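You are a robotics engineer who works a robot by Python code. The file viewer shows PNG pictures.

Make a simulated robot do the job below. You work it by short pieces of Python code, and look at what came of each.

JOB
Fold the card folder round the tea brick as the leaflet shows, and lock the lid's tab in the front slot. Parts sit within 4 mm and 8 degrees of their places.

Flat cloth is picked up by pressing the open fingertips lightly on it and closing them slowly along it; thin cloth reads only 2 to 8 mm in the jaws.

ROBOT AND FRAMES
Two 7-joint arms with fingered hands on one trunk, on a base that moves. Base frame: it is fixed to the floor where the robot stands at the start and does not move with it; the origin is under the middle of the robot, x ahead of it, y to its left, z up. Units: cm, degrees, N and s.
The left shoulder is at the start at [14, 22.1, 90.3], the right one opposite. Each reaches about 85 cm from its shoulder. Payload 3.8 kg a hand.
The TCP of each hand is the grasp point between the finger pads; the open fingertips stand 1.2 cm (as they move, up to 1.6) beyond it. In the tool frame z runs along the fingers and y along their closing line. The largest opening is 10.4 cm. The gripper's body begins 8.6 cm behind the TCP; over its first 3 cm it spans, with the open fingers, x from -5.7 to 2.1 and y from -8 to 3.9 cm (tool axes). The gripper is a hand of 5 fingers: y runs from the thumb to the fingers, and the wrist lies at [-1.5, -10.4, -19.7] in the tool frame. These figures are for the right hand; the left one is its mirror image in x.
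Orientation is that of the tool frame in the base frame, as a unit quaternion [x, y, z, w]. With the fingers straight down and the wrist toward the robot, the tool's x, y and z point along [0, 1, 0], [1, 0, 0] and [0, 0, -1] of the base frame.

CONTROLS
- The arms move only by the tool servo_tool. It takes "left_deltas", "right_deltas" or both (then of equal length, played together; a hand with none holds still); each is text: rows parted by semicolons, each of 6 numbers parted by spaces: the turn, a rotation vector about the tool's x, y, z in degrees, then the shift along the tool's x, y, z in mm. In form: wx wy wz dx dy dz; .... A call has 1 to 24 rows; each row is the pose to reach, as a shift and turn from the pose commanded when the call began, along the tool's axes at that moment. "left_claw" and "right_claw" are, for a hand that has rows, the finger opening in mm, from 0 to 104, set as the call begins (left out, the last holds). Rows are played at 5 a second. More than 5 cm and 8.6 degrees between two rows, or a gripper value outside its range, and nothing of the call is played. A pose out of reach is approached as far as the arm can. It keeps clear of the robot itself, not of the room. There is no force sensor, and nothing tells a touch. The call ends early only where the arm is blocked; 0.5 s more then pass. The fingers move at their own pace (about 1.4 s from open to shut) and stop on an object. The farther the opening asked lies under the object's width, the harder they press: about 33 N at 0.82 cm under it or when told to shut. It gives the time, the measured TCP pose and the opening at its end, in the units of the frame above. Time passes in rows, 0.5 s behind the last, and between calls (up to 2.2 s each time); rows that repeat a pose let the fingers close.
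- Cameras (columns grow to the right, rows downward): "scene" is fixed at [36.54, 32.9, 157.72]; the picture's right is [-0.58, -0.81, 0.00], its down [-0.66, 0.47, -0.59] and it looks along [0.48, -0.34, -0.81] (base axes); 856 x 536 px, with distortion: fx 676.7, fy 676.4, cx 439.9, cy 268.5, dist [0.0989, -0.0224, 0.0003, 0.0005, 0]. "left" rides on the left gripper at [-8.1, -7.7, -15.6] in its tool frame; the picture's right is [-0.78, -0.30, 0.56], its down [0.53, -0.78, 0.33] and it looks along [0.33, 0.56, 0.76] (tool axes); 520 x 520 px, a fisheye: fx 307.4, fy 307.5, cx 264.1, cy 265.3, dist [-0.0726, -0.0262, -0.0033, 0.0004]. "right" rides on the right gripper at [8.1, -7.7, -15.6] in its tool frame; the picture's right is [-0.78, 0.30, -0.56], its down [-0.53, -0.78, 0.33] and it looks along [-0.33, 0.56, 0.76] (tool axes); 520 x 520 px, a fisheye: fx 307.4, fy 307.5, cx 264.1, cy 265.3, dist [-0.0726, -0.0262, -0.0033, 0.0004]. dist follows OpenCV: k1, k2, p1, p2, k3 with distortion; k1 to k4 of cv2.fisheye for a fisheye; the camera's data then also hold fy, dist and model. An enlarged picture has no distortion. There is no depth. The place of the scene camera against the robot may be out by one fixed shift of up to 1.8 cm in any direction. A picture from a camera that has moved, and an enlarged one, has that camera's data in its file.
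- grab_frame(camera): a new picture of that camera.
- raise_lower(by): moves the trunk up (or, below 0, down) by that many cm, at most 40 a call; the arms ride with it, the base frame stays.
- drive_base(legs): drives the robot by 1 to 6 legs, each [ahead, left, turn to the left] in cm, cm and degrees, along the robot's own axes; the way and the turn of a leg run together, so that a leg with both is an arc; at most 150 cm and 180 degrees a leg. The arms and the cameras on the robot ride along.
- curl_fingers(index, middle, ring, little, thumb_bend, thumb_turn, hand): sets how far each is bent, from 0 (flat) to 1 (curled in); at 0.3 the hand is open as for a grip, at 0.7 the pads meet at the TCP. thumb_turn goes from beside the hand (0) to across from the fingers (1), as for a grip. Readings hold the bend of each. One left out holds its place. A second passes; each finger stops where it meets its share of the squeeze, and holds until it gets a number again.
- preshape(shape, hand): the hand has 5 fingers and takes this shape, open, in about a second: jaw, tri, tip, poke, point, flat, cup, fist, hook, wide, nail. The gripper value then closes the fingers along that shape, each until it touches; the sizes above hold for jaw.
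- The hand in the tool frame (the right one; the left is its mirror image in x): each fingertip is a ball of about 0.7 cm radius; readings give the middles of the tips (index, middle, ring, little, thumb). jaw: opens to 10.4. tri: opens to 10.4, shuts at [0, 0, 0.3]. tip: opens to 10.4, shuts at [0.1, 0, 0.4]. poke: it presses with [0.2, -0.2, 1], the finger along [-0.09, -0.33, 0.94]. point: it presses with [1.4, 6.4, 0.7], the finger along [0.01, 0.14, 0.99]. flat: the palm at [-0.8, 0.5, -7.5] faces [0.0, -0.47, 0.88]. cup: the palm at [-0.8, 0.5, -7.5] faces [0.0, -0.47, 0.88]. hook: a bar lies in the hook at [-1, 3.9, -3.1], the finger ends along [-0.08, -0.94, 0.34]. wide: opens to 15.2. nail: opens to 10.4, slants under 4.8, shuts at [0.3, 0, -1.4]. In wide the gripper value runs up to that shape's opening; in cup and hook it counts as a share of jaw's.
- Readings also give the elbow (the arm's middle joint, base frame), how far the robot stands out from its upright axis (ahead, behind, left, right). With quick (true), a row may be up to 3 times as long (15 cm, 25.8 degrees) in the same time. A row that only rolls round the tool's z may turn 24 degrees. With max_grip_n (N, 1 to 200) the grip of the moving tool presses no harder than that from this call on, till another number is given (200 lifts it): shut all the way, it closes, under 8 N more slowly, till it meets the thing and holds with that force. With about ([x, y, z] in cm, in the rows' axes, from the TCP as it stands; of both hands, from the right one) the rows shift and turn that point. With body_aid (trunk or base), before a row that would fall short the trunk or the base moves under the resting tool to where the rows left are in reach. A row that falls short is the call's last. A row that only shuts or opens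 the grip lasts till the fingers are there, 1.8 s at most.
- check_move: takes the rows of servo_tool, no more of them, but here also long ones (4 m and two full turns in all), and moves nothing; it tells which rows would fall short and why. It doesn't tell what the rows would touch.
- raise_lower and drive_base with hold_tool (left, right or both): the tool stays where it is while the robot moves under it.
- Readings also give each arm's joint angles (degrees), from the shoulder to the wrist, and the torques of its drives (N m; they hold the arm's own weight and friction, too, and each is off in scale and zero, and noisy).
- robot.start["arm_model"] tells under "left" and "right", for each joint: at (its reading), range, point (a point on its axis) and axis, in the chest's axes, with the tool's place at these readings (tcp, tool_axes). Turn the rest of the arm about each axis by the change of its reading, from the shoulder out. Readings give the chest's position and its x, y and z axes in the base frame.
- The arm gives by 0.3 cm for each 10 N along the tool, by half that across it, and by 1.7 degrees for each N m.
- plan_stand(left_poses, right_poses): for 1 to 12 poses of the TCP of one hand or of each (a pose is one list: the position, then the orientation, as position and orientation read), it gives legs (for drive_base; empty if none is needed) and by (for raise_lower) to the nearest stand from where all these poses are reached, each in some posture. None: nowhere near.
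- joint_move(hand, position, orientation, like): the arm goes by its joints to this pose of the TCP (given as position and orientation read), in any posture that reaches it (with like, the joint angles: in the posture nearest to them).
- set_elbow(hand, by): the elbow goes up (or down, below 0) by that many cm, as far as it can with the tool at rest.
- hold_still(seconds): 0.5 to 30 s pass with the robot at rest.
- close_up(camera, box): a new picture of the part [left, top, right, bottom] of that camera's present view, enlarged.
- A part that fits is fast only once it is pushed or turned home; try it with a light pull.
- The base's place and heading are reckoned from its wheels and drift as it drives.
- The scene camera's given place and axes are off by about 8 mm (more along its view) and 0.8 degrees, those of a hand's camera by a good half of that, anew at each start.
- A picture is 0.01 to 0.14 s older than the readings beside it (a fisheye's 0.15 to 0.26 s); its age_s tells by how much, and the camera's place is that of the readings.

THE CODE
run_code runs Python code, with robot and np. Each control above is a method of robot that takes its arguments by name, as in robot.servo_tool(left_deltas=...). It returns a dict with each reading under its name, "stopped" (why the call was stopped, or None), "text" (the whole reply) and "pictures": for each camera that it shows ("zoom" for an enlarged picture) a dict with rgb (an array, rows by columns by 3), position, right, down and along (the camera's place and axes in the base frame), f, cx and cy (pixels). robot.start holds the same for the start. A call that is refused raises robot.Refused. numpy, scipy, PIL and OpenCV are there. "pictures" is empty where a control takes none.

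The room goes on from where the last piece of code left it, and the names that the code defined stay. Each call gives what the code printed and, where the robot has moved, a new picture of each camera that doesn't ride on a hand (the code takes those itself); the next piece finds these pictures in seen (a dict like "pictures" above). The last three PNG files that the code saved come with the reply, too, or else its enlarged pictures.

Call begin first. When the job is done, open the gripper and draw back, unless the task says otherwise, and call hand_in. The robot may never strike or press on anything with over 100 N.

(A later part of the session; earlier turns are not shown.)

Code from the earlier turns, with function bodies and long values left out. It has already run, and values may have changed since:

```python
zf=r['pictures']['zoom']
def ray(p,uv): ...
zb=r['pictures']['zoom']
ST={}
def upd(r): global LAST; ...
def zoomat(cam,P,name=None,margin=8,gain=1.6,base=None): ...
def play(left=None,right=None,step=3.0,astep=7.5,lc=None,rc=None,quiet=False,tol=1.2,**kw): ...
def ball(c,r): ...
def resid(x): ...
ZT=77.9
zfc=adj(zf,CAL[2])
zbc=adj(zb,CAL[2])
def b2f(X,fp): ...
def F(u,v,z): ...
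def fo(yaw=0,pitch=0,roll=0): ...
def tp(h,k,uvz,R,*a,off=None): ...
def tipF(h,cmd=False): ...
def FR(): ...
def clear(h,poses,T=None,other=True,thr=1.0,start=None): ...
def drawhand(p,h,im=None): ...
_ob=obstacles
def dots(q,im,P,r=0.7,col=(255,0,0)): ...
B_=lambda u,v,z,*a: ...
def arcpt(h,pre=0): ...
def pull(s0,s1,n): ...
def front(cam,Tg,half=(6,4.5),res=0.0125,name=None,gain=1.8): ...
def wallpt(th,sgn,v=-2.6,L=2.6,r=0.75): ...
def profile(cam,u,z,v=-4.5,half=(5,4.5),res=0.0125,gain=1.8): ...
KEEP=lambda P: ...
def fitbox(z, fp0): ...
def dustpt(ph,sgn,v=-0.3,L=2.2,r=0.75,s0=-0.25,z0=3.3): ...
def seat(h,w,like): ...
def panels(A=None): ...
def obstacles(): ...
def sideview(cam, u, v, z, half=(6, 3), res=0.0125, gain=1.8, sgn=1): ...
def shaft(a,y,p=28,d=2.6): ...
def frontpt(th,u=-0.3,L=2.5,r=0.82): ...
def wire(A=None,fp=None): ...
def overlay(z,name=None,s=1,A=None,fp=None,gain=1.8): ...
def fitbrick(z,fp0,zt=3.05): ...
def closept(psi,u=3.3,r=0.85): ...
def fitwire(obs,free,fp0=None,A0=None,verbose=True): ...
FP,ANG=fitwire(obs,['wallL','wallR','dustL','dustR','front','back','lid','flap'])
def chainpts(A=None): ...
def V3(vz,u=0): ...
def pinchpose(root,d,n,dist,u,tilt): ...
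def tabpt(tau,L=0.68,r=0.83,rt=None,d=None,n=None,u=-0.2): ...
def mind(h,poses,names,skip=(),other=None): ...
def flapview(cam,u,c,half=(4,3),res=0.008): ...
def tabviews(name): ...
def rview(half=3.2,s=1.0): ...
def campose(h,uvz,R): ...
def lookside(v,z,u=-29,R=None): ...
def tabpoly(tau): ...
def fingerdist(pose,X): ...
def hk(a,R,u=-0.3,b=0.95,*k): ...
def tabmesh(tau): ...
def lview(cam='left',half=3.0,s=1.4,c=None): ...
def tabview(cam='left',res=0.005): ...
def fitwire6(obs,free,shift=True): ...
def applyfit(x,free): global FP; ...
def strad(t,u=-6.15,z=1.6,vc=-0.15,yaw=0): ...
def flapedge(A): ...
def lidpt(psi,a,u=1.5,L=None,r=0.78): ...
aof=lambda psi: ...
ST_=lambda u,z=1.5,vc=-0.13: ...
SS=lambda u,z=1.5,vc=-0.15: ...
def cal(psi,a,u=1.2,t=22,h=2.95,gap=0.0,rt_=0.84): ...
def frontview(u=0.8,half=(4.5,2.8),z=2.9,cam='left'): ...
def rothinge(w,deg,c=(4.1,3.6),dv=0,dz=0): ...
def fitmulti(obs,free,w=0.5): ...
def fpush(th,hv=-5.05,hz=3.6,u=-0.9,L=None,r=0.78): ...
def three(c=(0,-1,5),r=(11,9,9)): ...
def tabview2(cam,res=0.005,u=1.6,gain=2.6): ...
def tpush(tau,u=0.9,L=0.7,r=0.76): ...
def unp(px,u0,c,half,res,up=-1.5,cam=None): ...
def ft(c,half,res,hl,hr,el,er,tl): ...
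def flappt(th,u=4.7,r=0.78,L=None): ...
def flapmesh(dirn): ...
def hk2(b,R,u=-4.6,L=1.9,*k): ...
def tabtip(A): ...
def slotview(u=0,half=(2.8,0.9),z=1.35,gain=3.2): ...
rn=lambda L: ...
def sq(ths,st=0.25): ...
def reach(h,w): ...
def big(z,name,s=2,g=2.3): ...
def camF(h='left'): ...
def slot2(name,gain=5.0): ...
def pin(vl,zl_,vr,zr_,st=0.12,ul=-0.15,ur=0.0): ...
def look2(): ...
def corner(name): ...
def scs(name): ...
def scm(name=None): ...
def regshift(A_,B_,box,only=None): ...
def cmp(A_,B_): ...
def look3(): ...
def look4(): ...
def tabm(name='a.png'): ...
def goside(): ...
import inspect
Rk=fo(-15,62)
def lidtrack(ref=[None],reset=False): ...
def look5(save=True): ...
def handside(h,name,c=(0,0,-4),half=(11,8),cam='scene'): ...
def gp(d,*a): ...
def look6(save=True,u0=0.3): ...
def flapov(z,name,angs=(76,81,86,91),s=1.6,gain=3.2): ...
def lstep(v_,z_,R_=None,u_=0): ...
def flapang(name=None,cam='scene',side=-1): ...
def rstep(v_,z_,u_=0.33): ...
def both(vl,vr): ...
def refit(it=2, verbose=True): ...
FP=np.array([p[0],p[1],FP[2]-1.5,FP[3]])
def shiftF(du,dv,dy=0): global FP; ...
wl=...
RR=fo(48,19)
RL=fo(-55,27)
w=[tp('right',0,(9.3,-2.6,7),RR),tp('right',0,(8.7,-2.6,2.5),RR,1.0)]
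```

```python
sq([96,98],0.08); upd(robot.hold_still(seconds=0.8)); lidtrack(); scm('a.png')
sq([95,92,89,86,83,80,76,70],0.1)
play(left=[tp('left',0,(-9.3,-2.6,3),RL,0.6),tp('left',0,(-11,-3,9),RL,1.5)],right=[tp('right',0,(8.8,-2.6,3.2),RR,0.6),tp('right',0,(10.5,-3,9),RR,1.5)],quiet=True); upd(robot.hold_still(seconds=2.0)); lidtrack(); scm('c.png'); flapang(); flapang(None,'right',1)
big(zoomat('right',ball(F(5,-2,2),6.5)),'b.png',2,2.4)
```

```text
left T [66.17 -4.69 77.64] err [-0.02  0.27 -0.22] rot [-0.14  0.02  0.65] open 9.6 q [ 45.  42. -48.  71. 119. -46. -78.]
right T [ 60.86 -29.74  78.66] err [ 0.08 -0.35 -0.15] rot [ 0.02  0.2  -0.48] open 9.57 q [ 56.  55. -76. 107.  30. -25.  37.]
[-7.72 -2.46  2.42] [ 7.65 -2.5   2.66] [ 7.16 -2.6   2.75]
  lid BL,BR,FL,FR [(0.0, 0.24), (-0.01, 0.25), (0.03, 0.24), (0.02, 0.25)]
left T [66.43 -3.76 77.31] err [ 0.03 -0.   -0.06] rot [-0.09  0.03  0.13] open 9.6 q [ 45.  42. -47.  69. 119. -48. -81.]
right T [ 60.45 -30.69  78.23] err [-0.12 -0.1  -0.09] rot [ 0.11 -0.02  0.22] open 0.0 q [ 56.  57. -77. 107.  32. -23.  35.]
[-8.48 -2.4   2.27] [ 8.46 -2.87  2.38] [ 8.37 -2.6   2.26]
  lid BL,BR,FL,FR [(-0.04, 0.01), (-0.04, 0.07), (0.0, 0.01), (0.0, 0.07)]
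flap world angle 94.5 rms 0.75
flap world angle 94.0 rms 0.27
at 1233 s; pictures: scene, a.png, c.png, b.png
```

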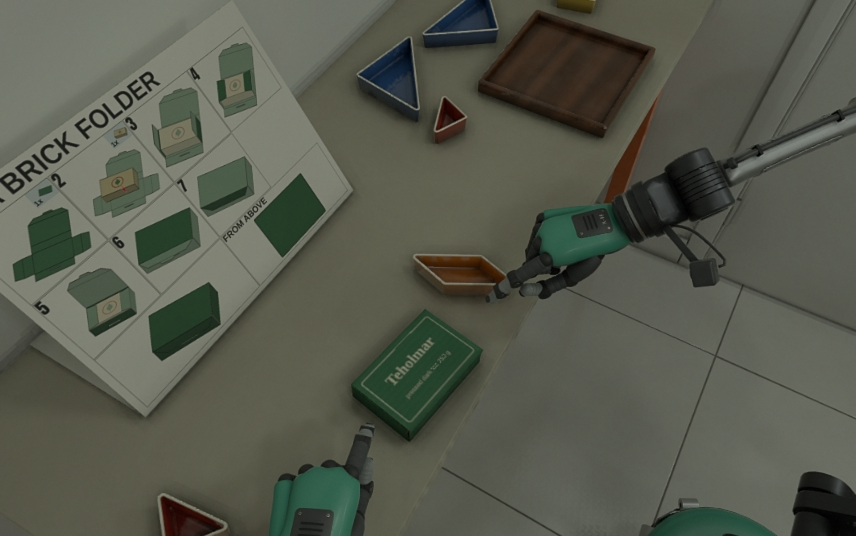

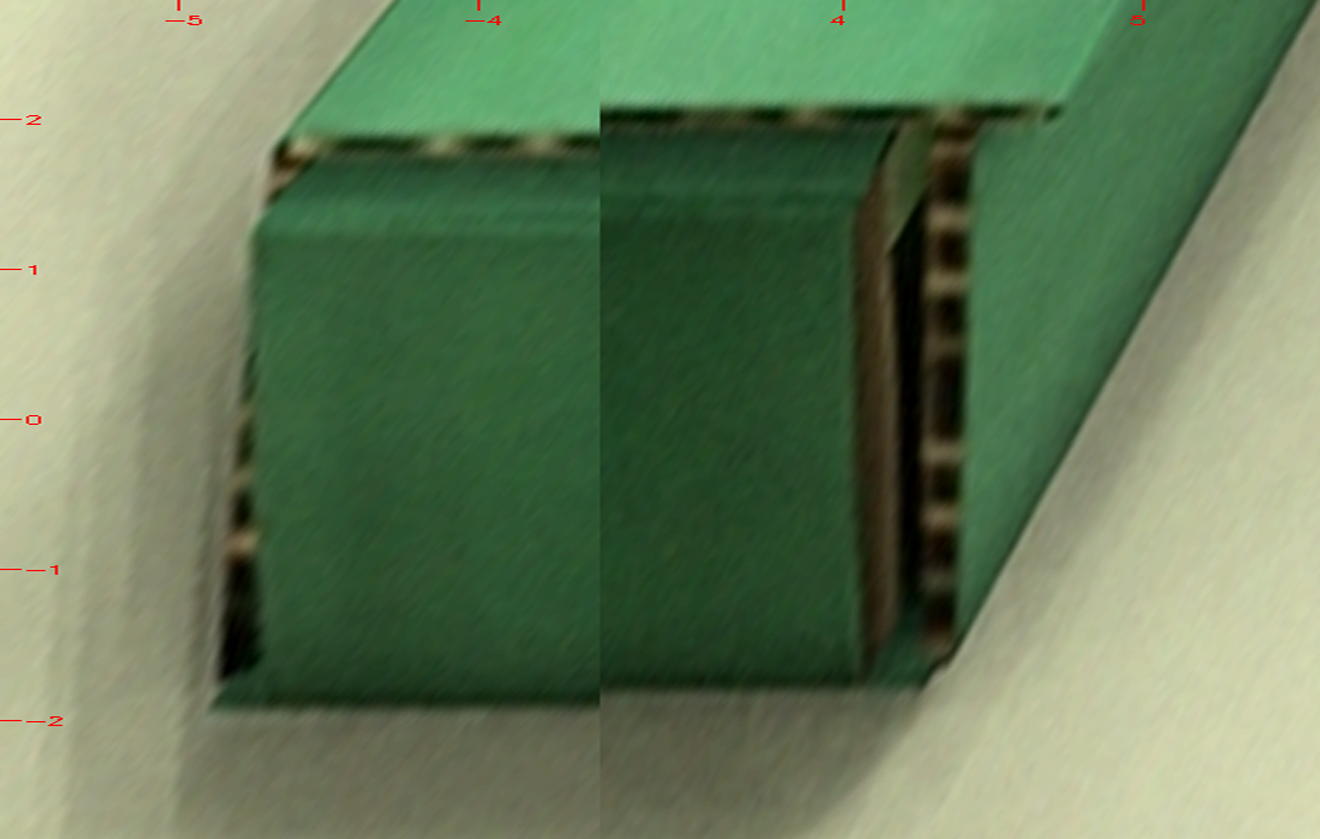

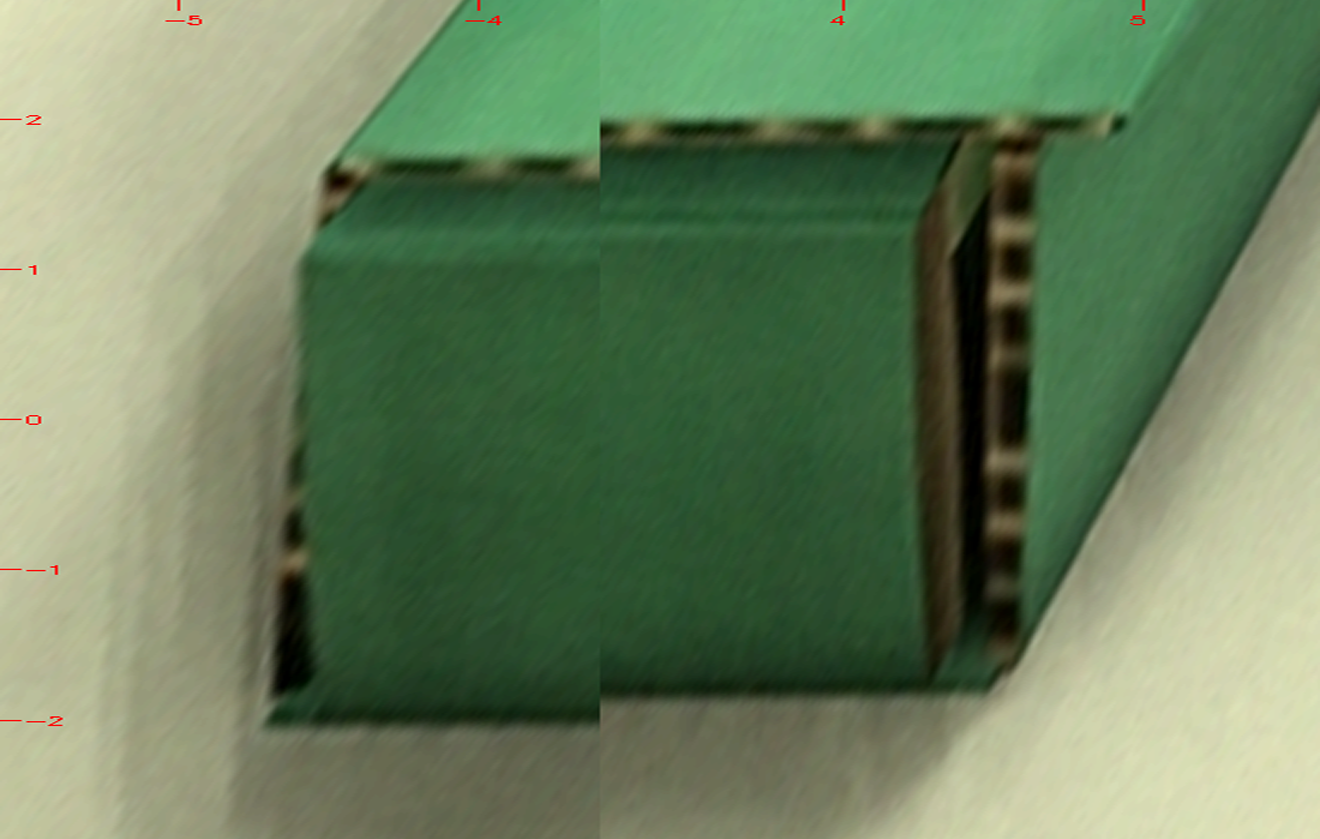

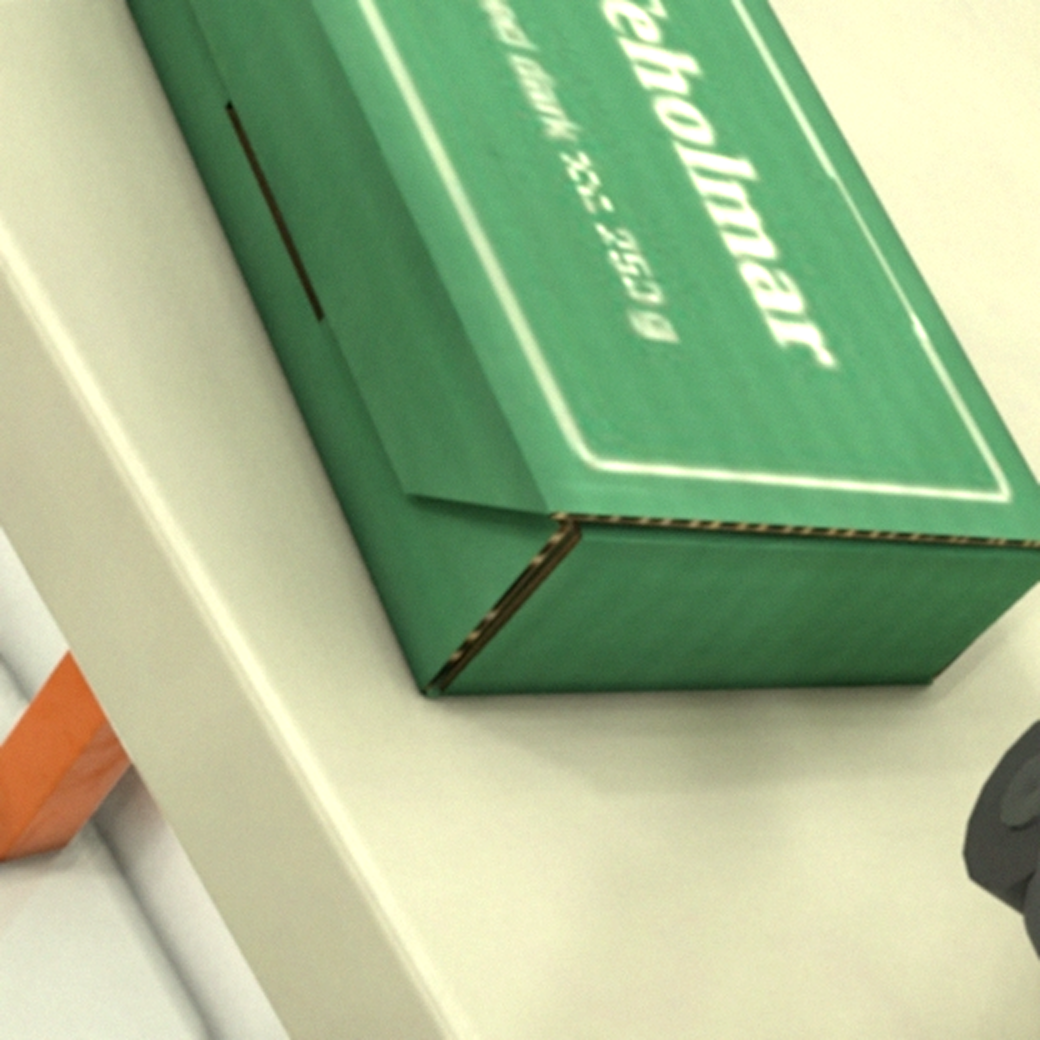

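```python
shiftF(-0.02,0.04,0.3); ANG.update(wall=89.7,wallL=89.7,wallR=89.7,front=89.3)
print(obstacles()['brick'][2], b2f(obstacles()['brick'][0],FP))
wl=[tp('left',0,(-8,-8,10),fo(-45,45)),tp('left',0,(-3,-10,4),Rk),tp('left',0,(-2.0,-8.0,1.7),Rk,1.0)]
w=[tp('right',0,(14,-6,15),RR)]
print(reach('left',wl),reach('right',w)); clear('left',wl,thr=1.5,other=w[-1])
play(left=wl,right=w); upd(robot.hold_still(seconds=1.0)); lidtrack(reset=True); look5(); im=look6(u0=0); big(zoomat('left',ball(F(1,-4.8,1.8),7)),'b.png',2,2.6); scm('c.png')
```

```text
[6.4  3.9  1.45] [[0.   0.15 1.6 ]]
True True
left clearance {('table', 'i3'): 1.26, ('table', 'i3T'): 0.99}
left T [ 58.74 -12.51  73.95] err [-0.08 -0.1  -0.13] rot [-0.24 -0.   -0.12] open 9.6 q [  -7.   -2.   -7.   88.  146.  -29. -150.]
right T [ 56.32 -35.63  90.99] err [-0.02  0.04  0.06] rot [ 0.21 -0.07  0.11] open 0.0 q [ 68.  77. -75. 127.  56. -29.  25.]

tanb 0.191 slot-low row 224  tip over slot-low 0.175 flap over slot-low 0.368 alpha 2.4
cam [  0.46 -29.28  -3.38] tb 0.191
at 1237 s; pictures: scene, a.png, b.png, c.png
```

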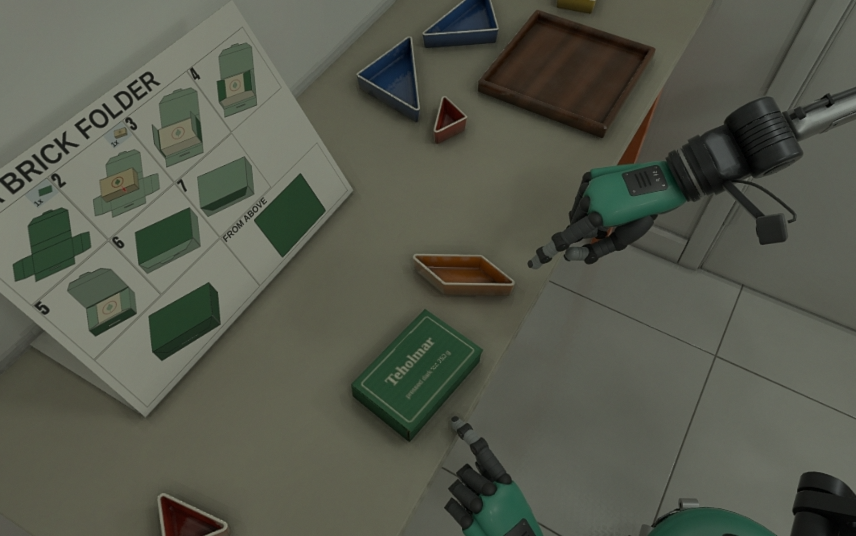

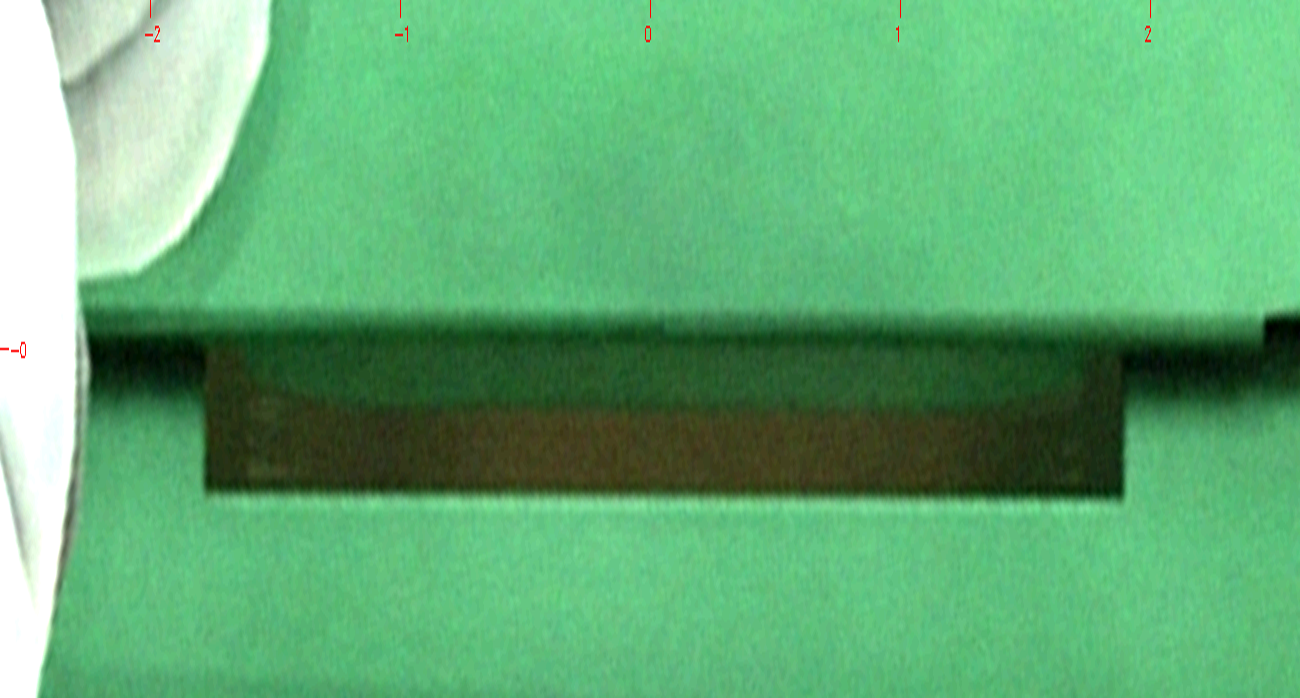

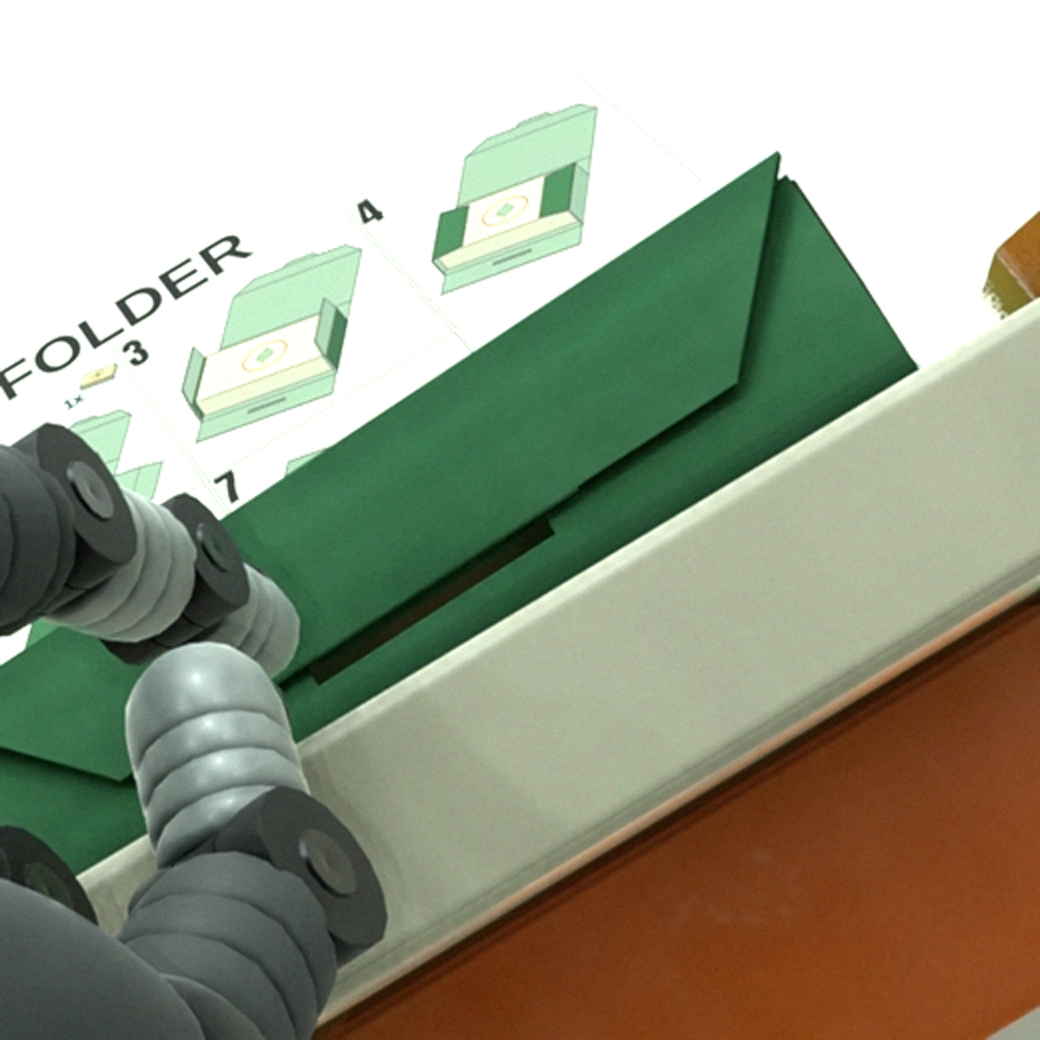

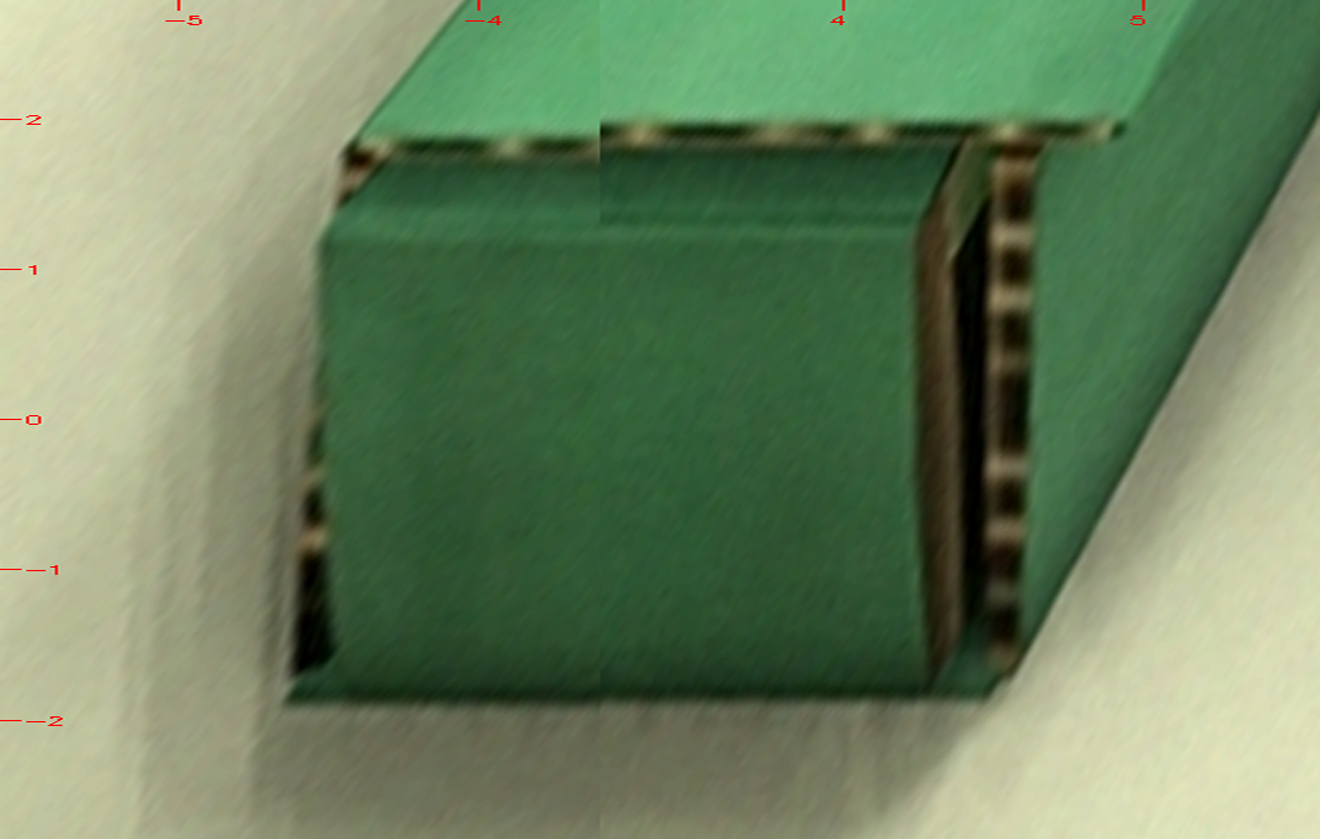

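```python
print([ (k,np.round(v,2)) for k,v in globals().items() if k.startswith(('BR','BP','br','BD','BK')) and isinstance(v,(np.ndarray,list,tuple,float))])
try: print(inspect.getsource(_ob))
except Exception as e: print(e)
def hit(z,uv,h):
    d=ray(z,np.array(uv,float))[0]; c=z['position']; return c+d*(ZT+h-c[2])/d[2]
# brick top corners in zb (from the 400 px high thumbnail)
s=537/400; pts=[(1520-1274,114),(1700-1274,33),(1778-1274,114),(1597-1274,207)]
for h in (2.9,3.2):
    P=np.array([hit(zbc if 'zbc' in globals() else zb,np.array(p)*s,h) for p in pts]); print(h,np.round(np.linalg.norm(P-np.roll(P,1,0),axis=1),2))
# outline and side creases in the flat picture zf
pts=[(1001-637,97),(1097-637,138),(1018-637,290),(916-637,243)]
P=np.array([hit(zfc if 'zfc' in globals() else zf,np.array(p)*s,0.15) for p in pts]); print('outline',np.round(np.linalg.norm(P-np.roll(P,1,0),axis=1),2))
```

```text
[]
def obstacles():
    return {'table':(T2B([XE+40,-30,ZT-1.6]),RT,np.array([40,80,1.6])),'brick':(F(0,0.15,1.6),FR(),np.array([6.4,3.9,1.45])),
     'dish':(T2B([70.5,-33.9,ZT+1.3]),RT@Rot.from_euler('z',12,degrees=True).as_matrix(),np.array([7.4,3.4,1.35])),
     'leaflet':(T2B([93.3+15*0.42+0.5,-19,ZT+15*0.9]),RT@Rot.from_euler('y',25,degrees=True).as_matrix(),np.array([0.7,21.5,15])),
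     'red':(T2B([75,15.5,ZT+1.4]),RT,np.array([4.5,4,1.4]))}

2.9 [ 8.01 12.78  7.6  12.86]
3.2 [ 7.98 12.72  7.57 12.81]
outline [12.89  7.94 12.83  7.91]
at 1237 s; pictures: none, as the robot has not moved
```

```python
wl=[tp('left',0,(-4,-12,5),Rk),tp('left',0,(-13,-12,17),fo(-45,40))]
w=[tp('right',0,(15,-7,19),RR)]
print(reach('left',wl),reach('right',w)); clear('left',wl,thr=2.0,other=w[-1])
play(left=wl,right=w)
upd(robot.preshape(shape='jaw',hand='left')); upd(robot.preshape(shape='jaw',hand='right')); upd(robot.hold_still(seconds=25))
print(ST['left_opening'],ST['right_opening'],tipF('left').round(1),tipF('right').round(1))
lidtrack(); flapang(); scm('c.png')
zr=zoomat('right',ball(F(2,-1,2),8.5)); overlay(zr,'b.png',2,gain=2.2)
zl=zoomat('left',ball(F(-1,-1,2),8.5)); overlay(zl,'a.png',2,gain=2.2)
```

```text
True True
left clearance {('table', 'i3'): 1.87, ('table', 'i3T'): 1.56}
left T [57.31  1.46 90.84] err [ 0.03  0.04 -0.01] rot [-0.14  0.31  0.06] open 9.6 q [  6.  69. -13. 109. 141. -32. -81.]
right T [ 55.21 -36.5   94.89] err [ 0.03 -0.01 -0.04] rot [ 0.05 -0.09  0.09] open 0.0 q [ 71.  82. -72. 131.  64. -32.  21.]
9.53 10.1 [[-13.6 -11.4  16.5]
 [-14.7 -10.1  16.3]
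 [-16.1  -9.2  16.8]
 [-18.2  -9.   17.9]
 [-20.6 -17.6   9. ]] [[ 15.9  -6.7  18.7]
 [ 16.9  -5.3  18.6]
 [ 18.   -4.2  18.9]
 [ 19.9  -3.8  20.5]
 [ 24.5 -13.8  14.9]]
  lid BL,BR,FL,FR [(0.0, 0.0), (0.0, 0.0), (0.0, 0.0), (0.0, 0.0)]
flap world angle 94.2 rms 0.8
at 1271 s; pictures: scene, c.png, b.png, a.png
```

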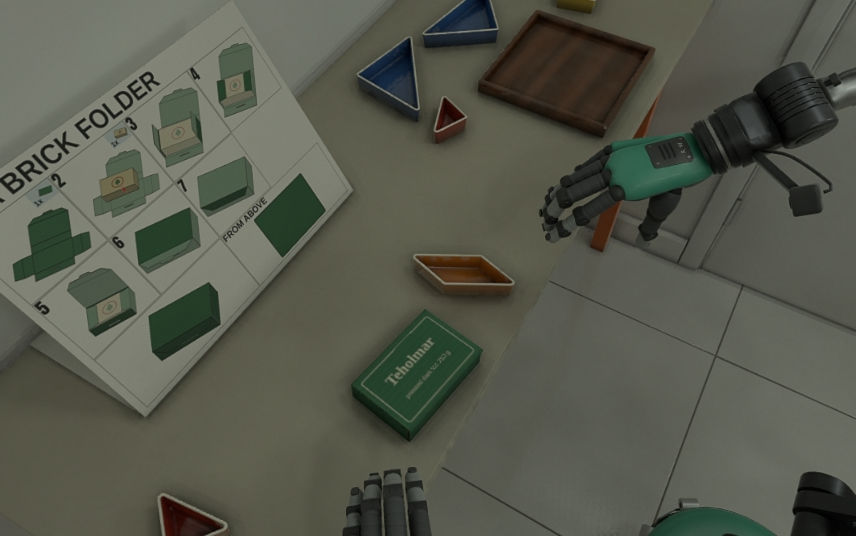

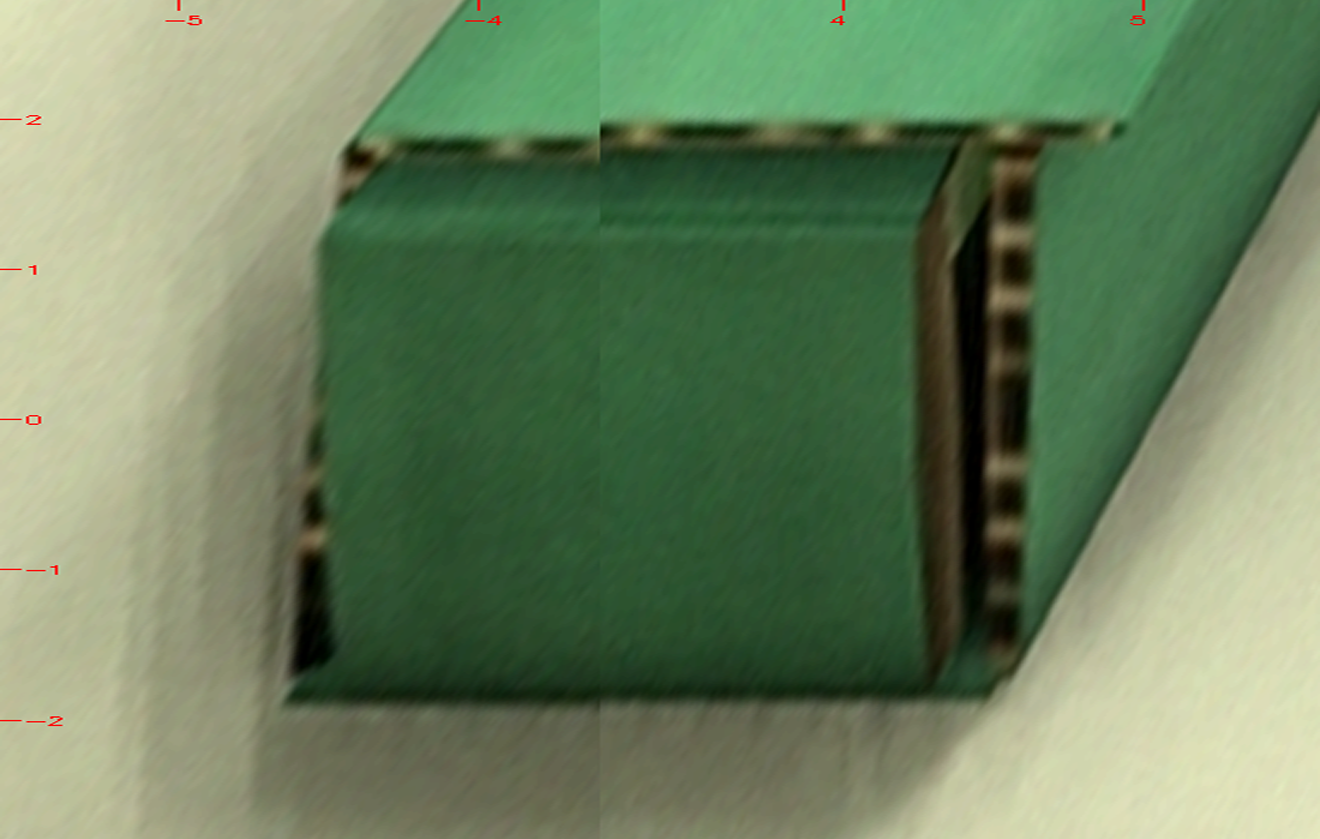

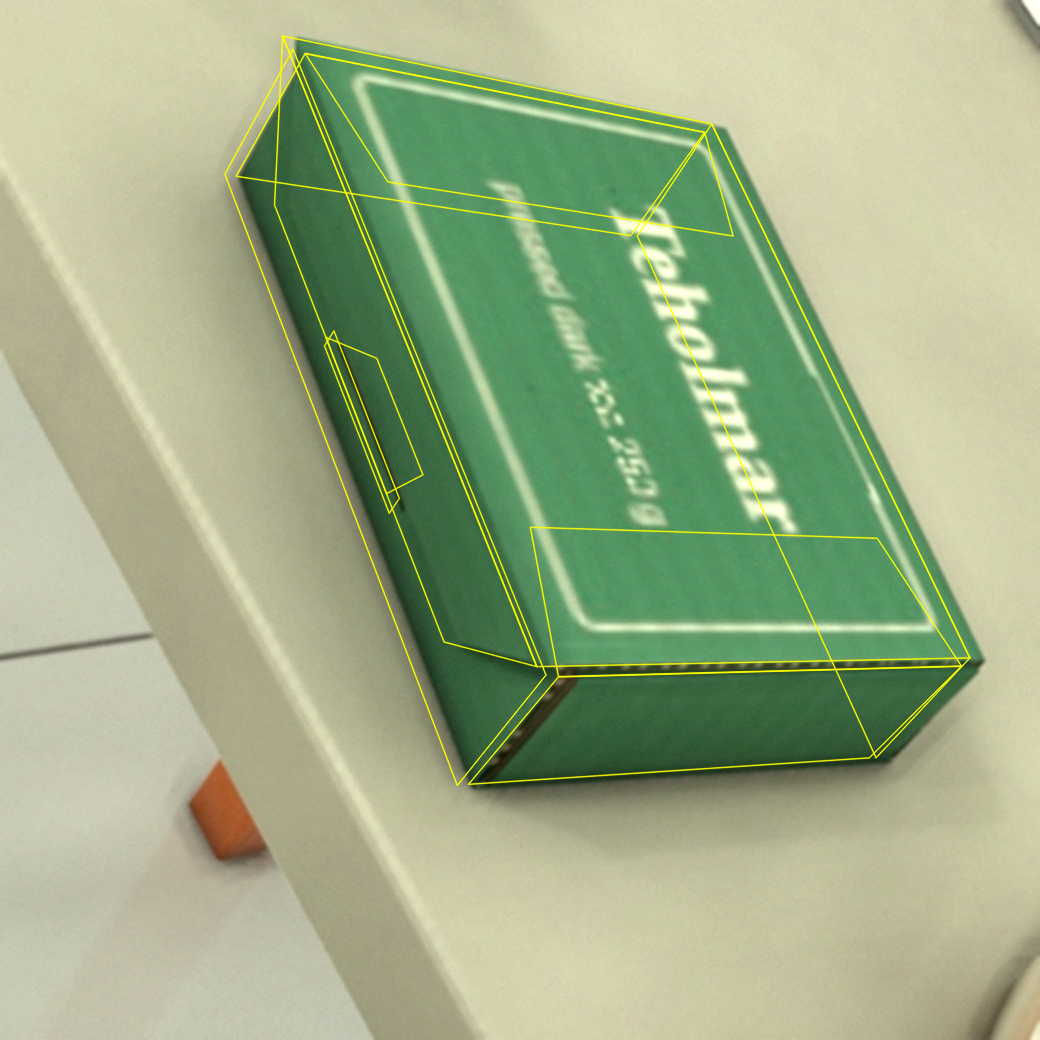

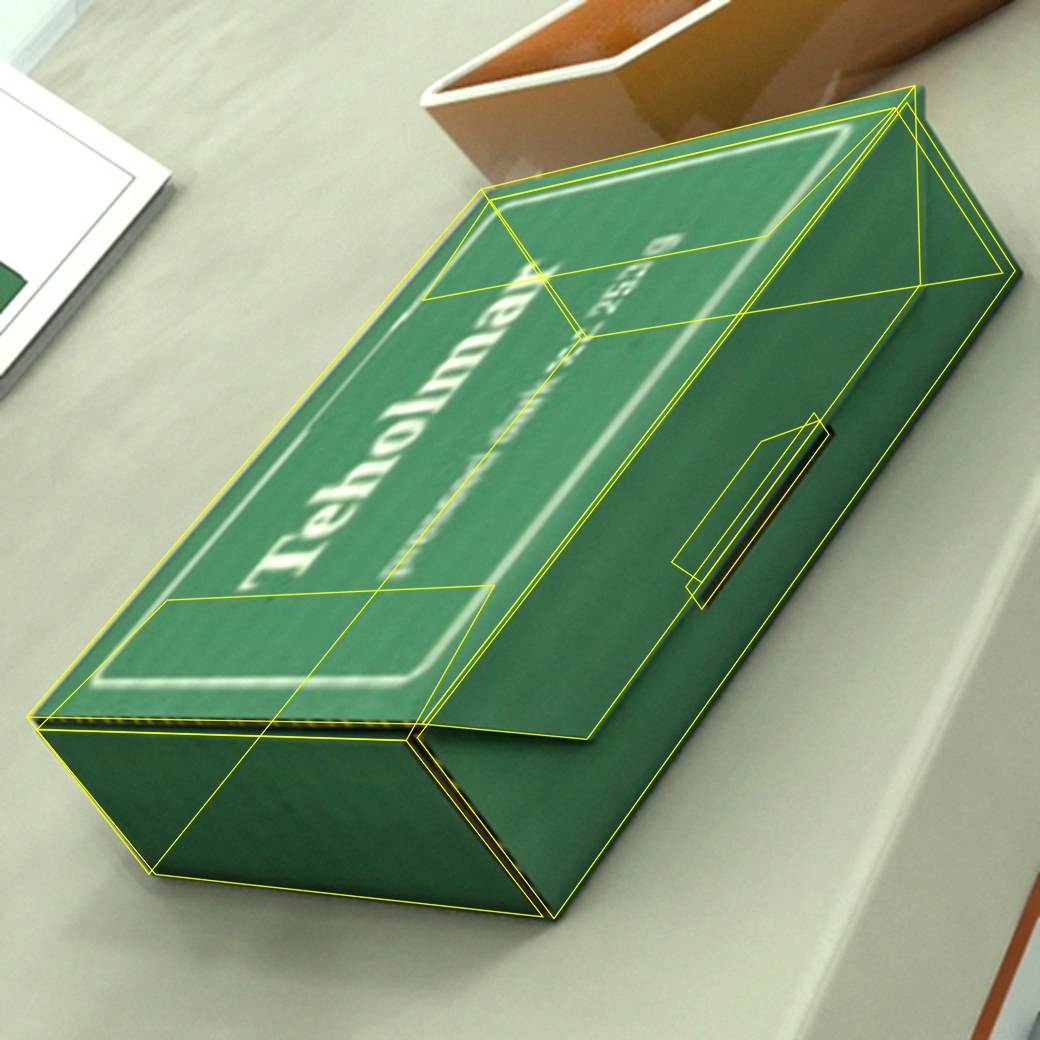

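Request:
hand_in()

```text
Handed in.
```

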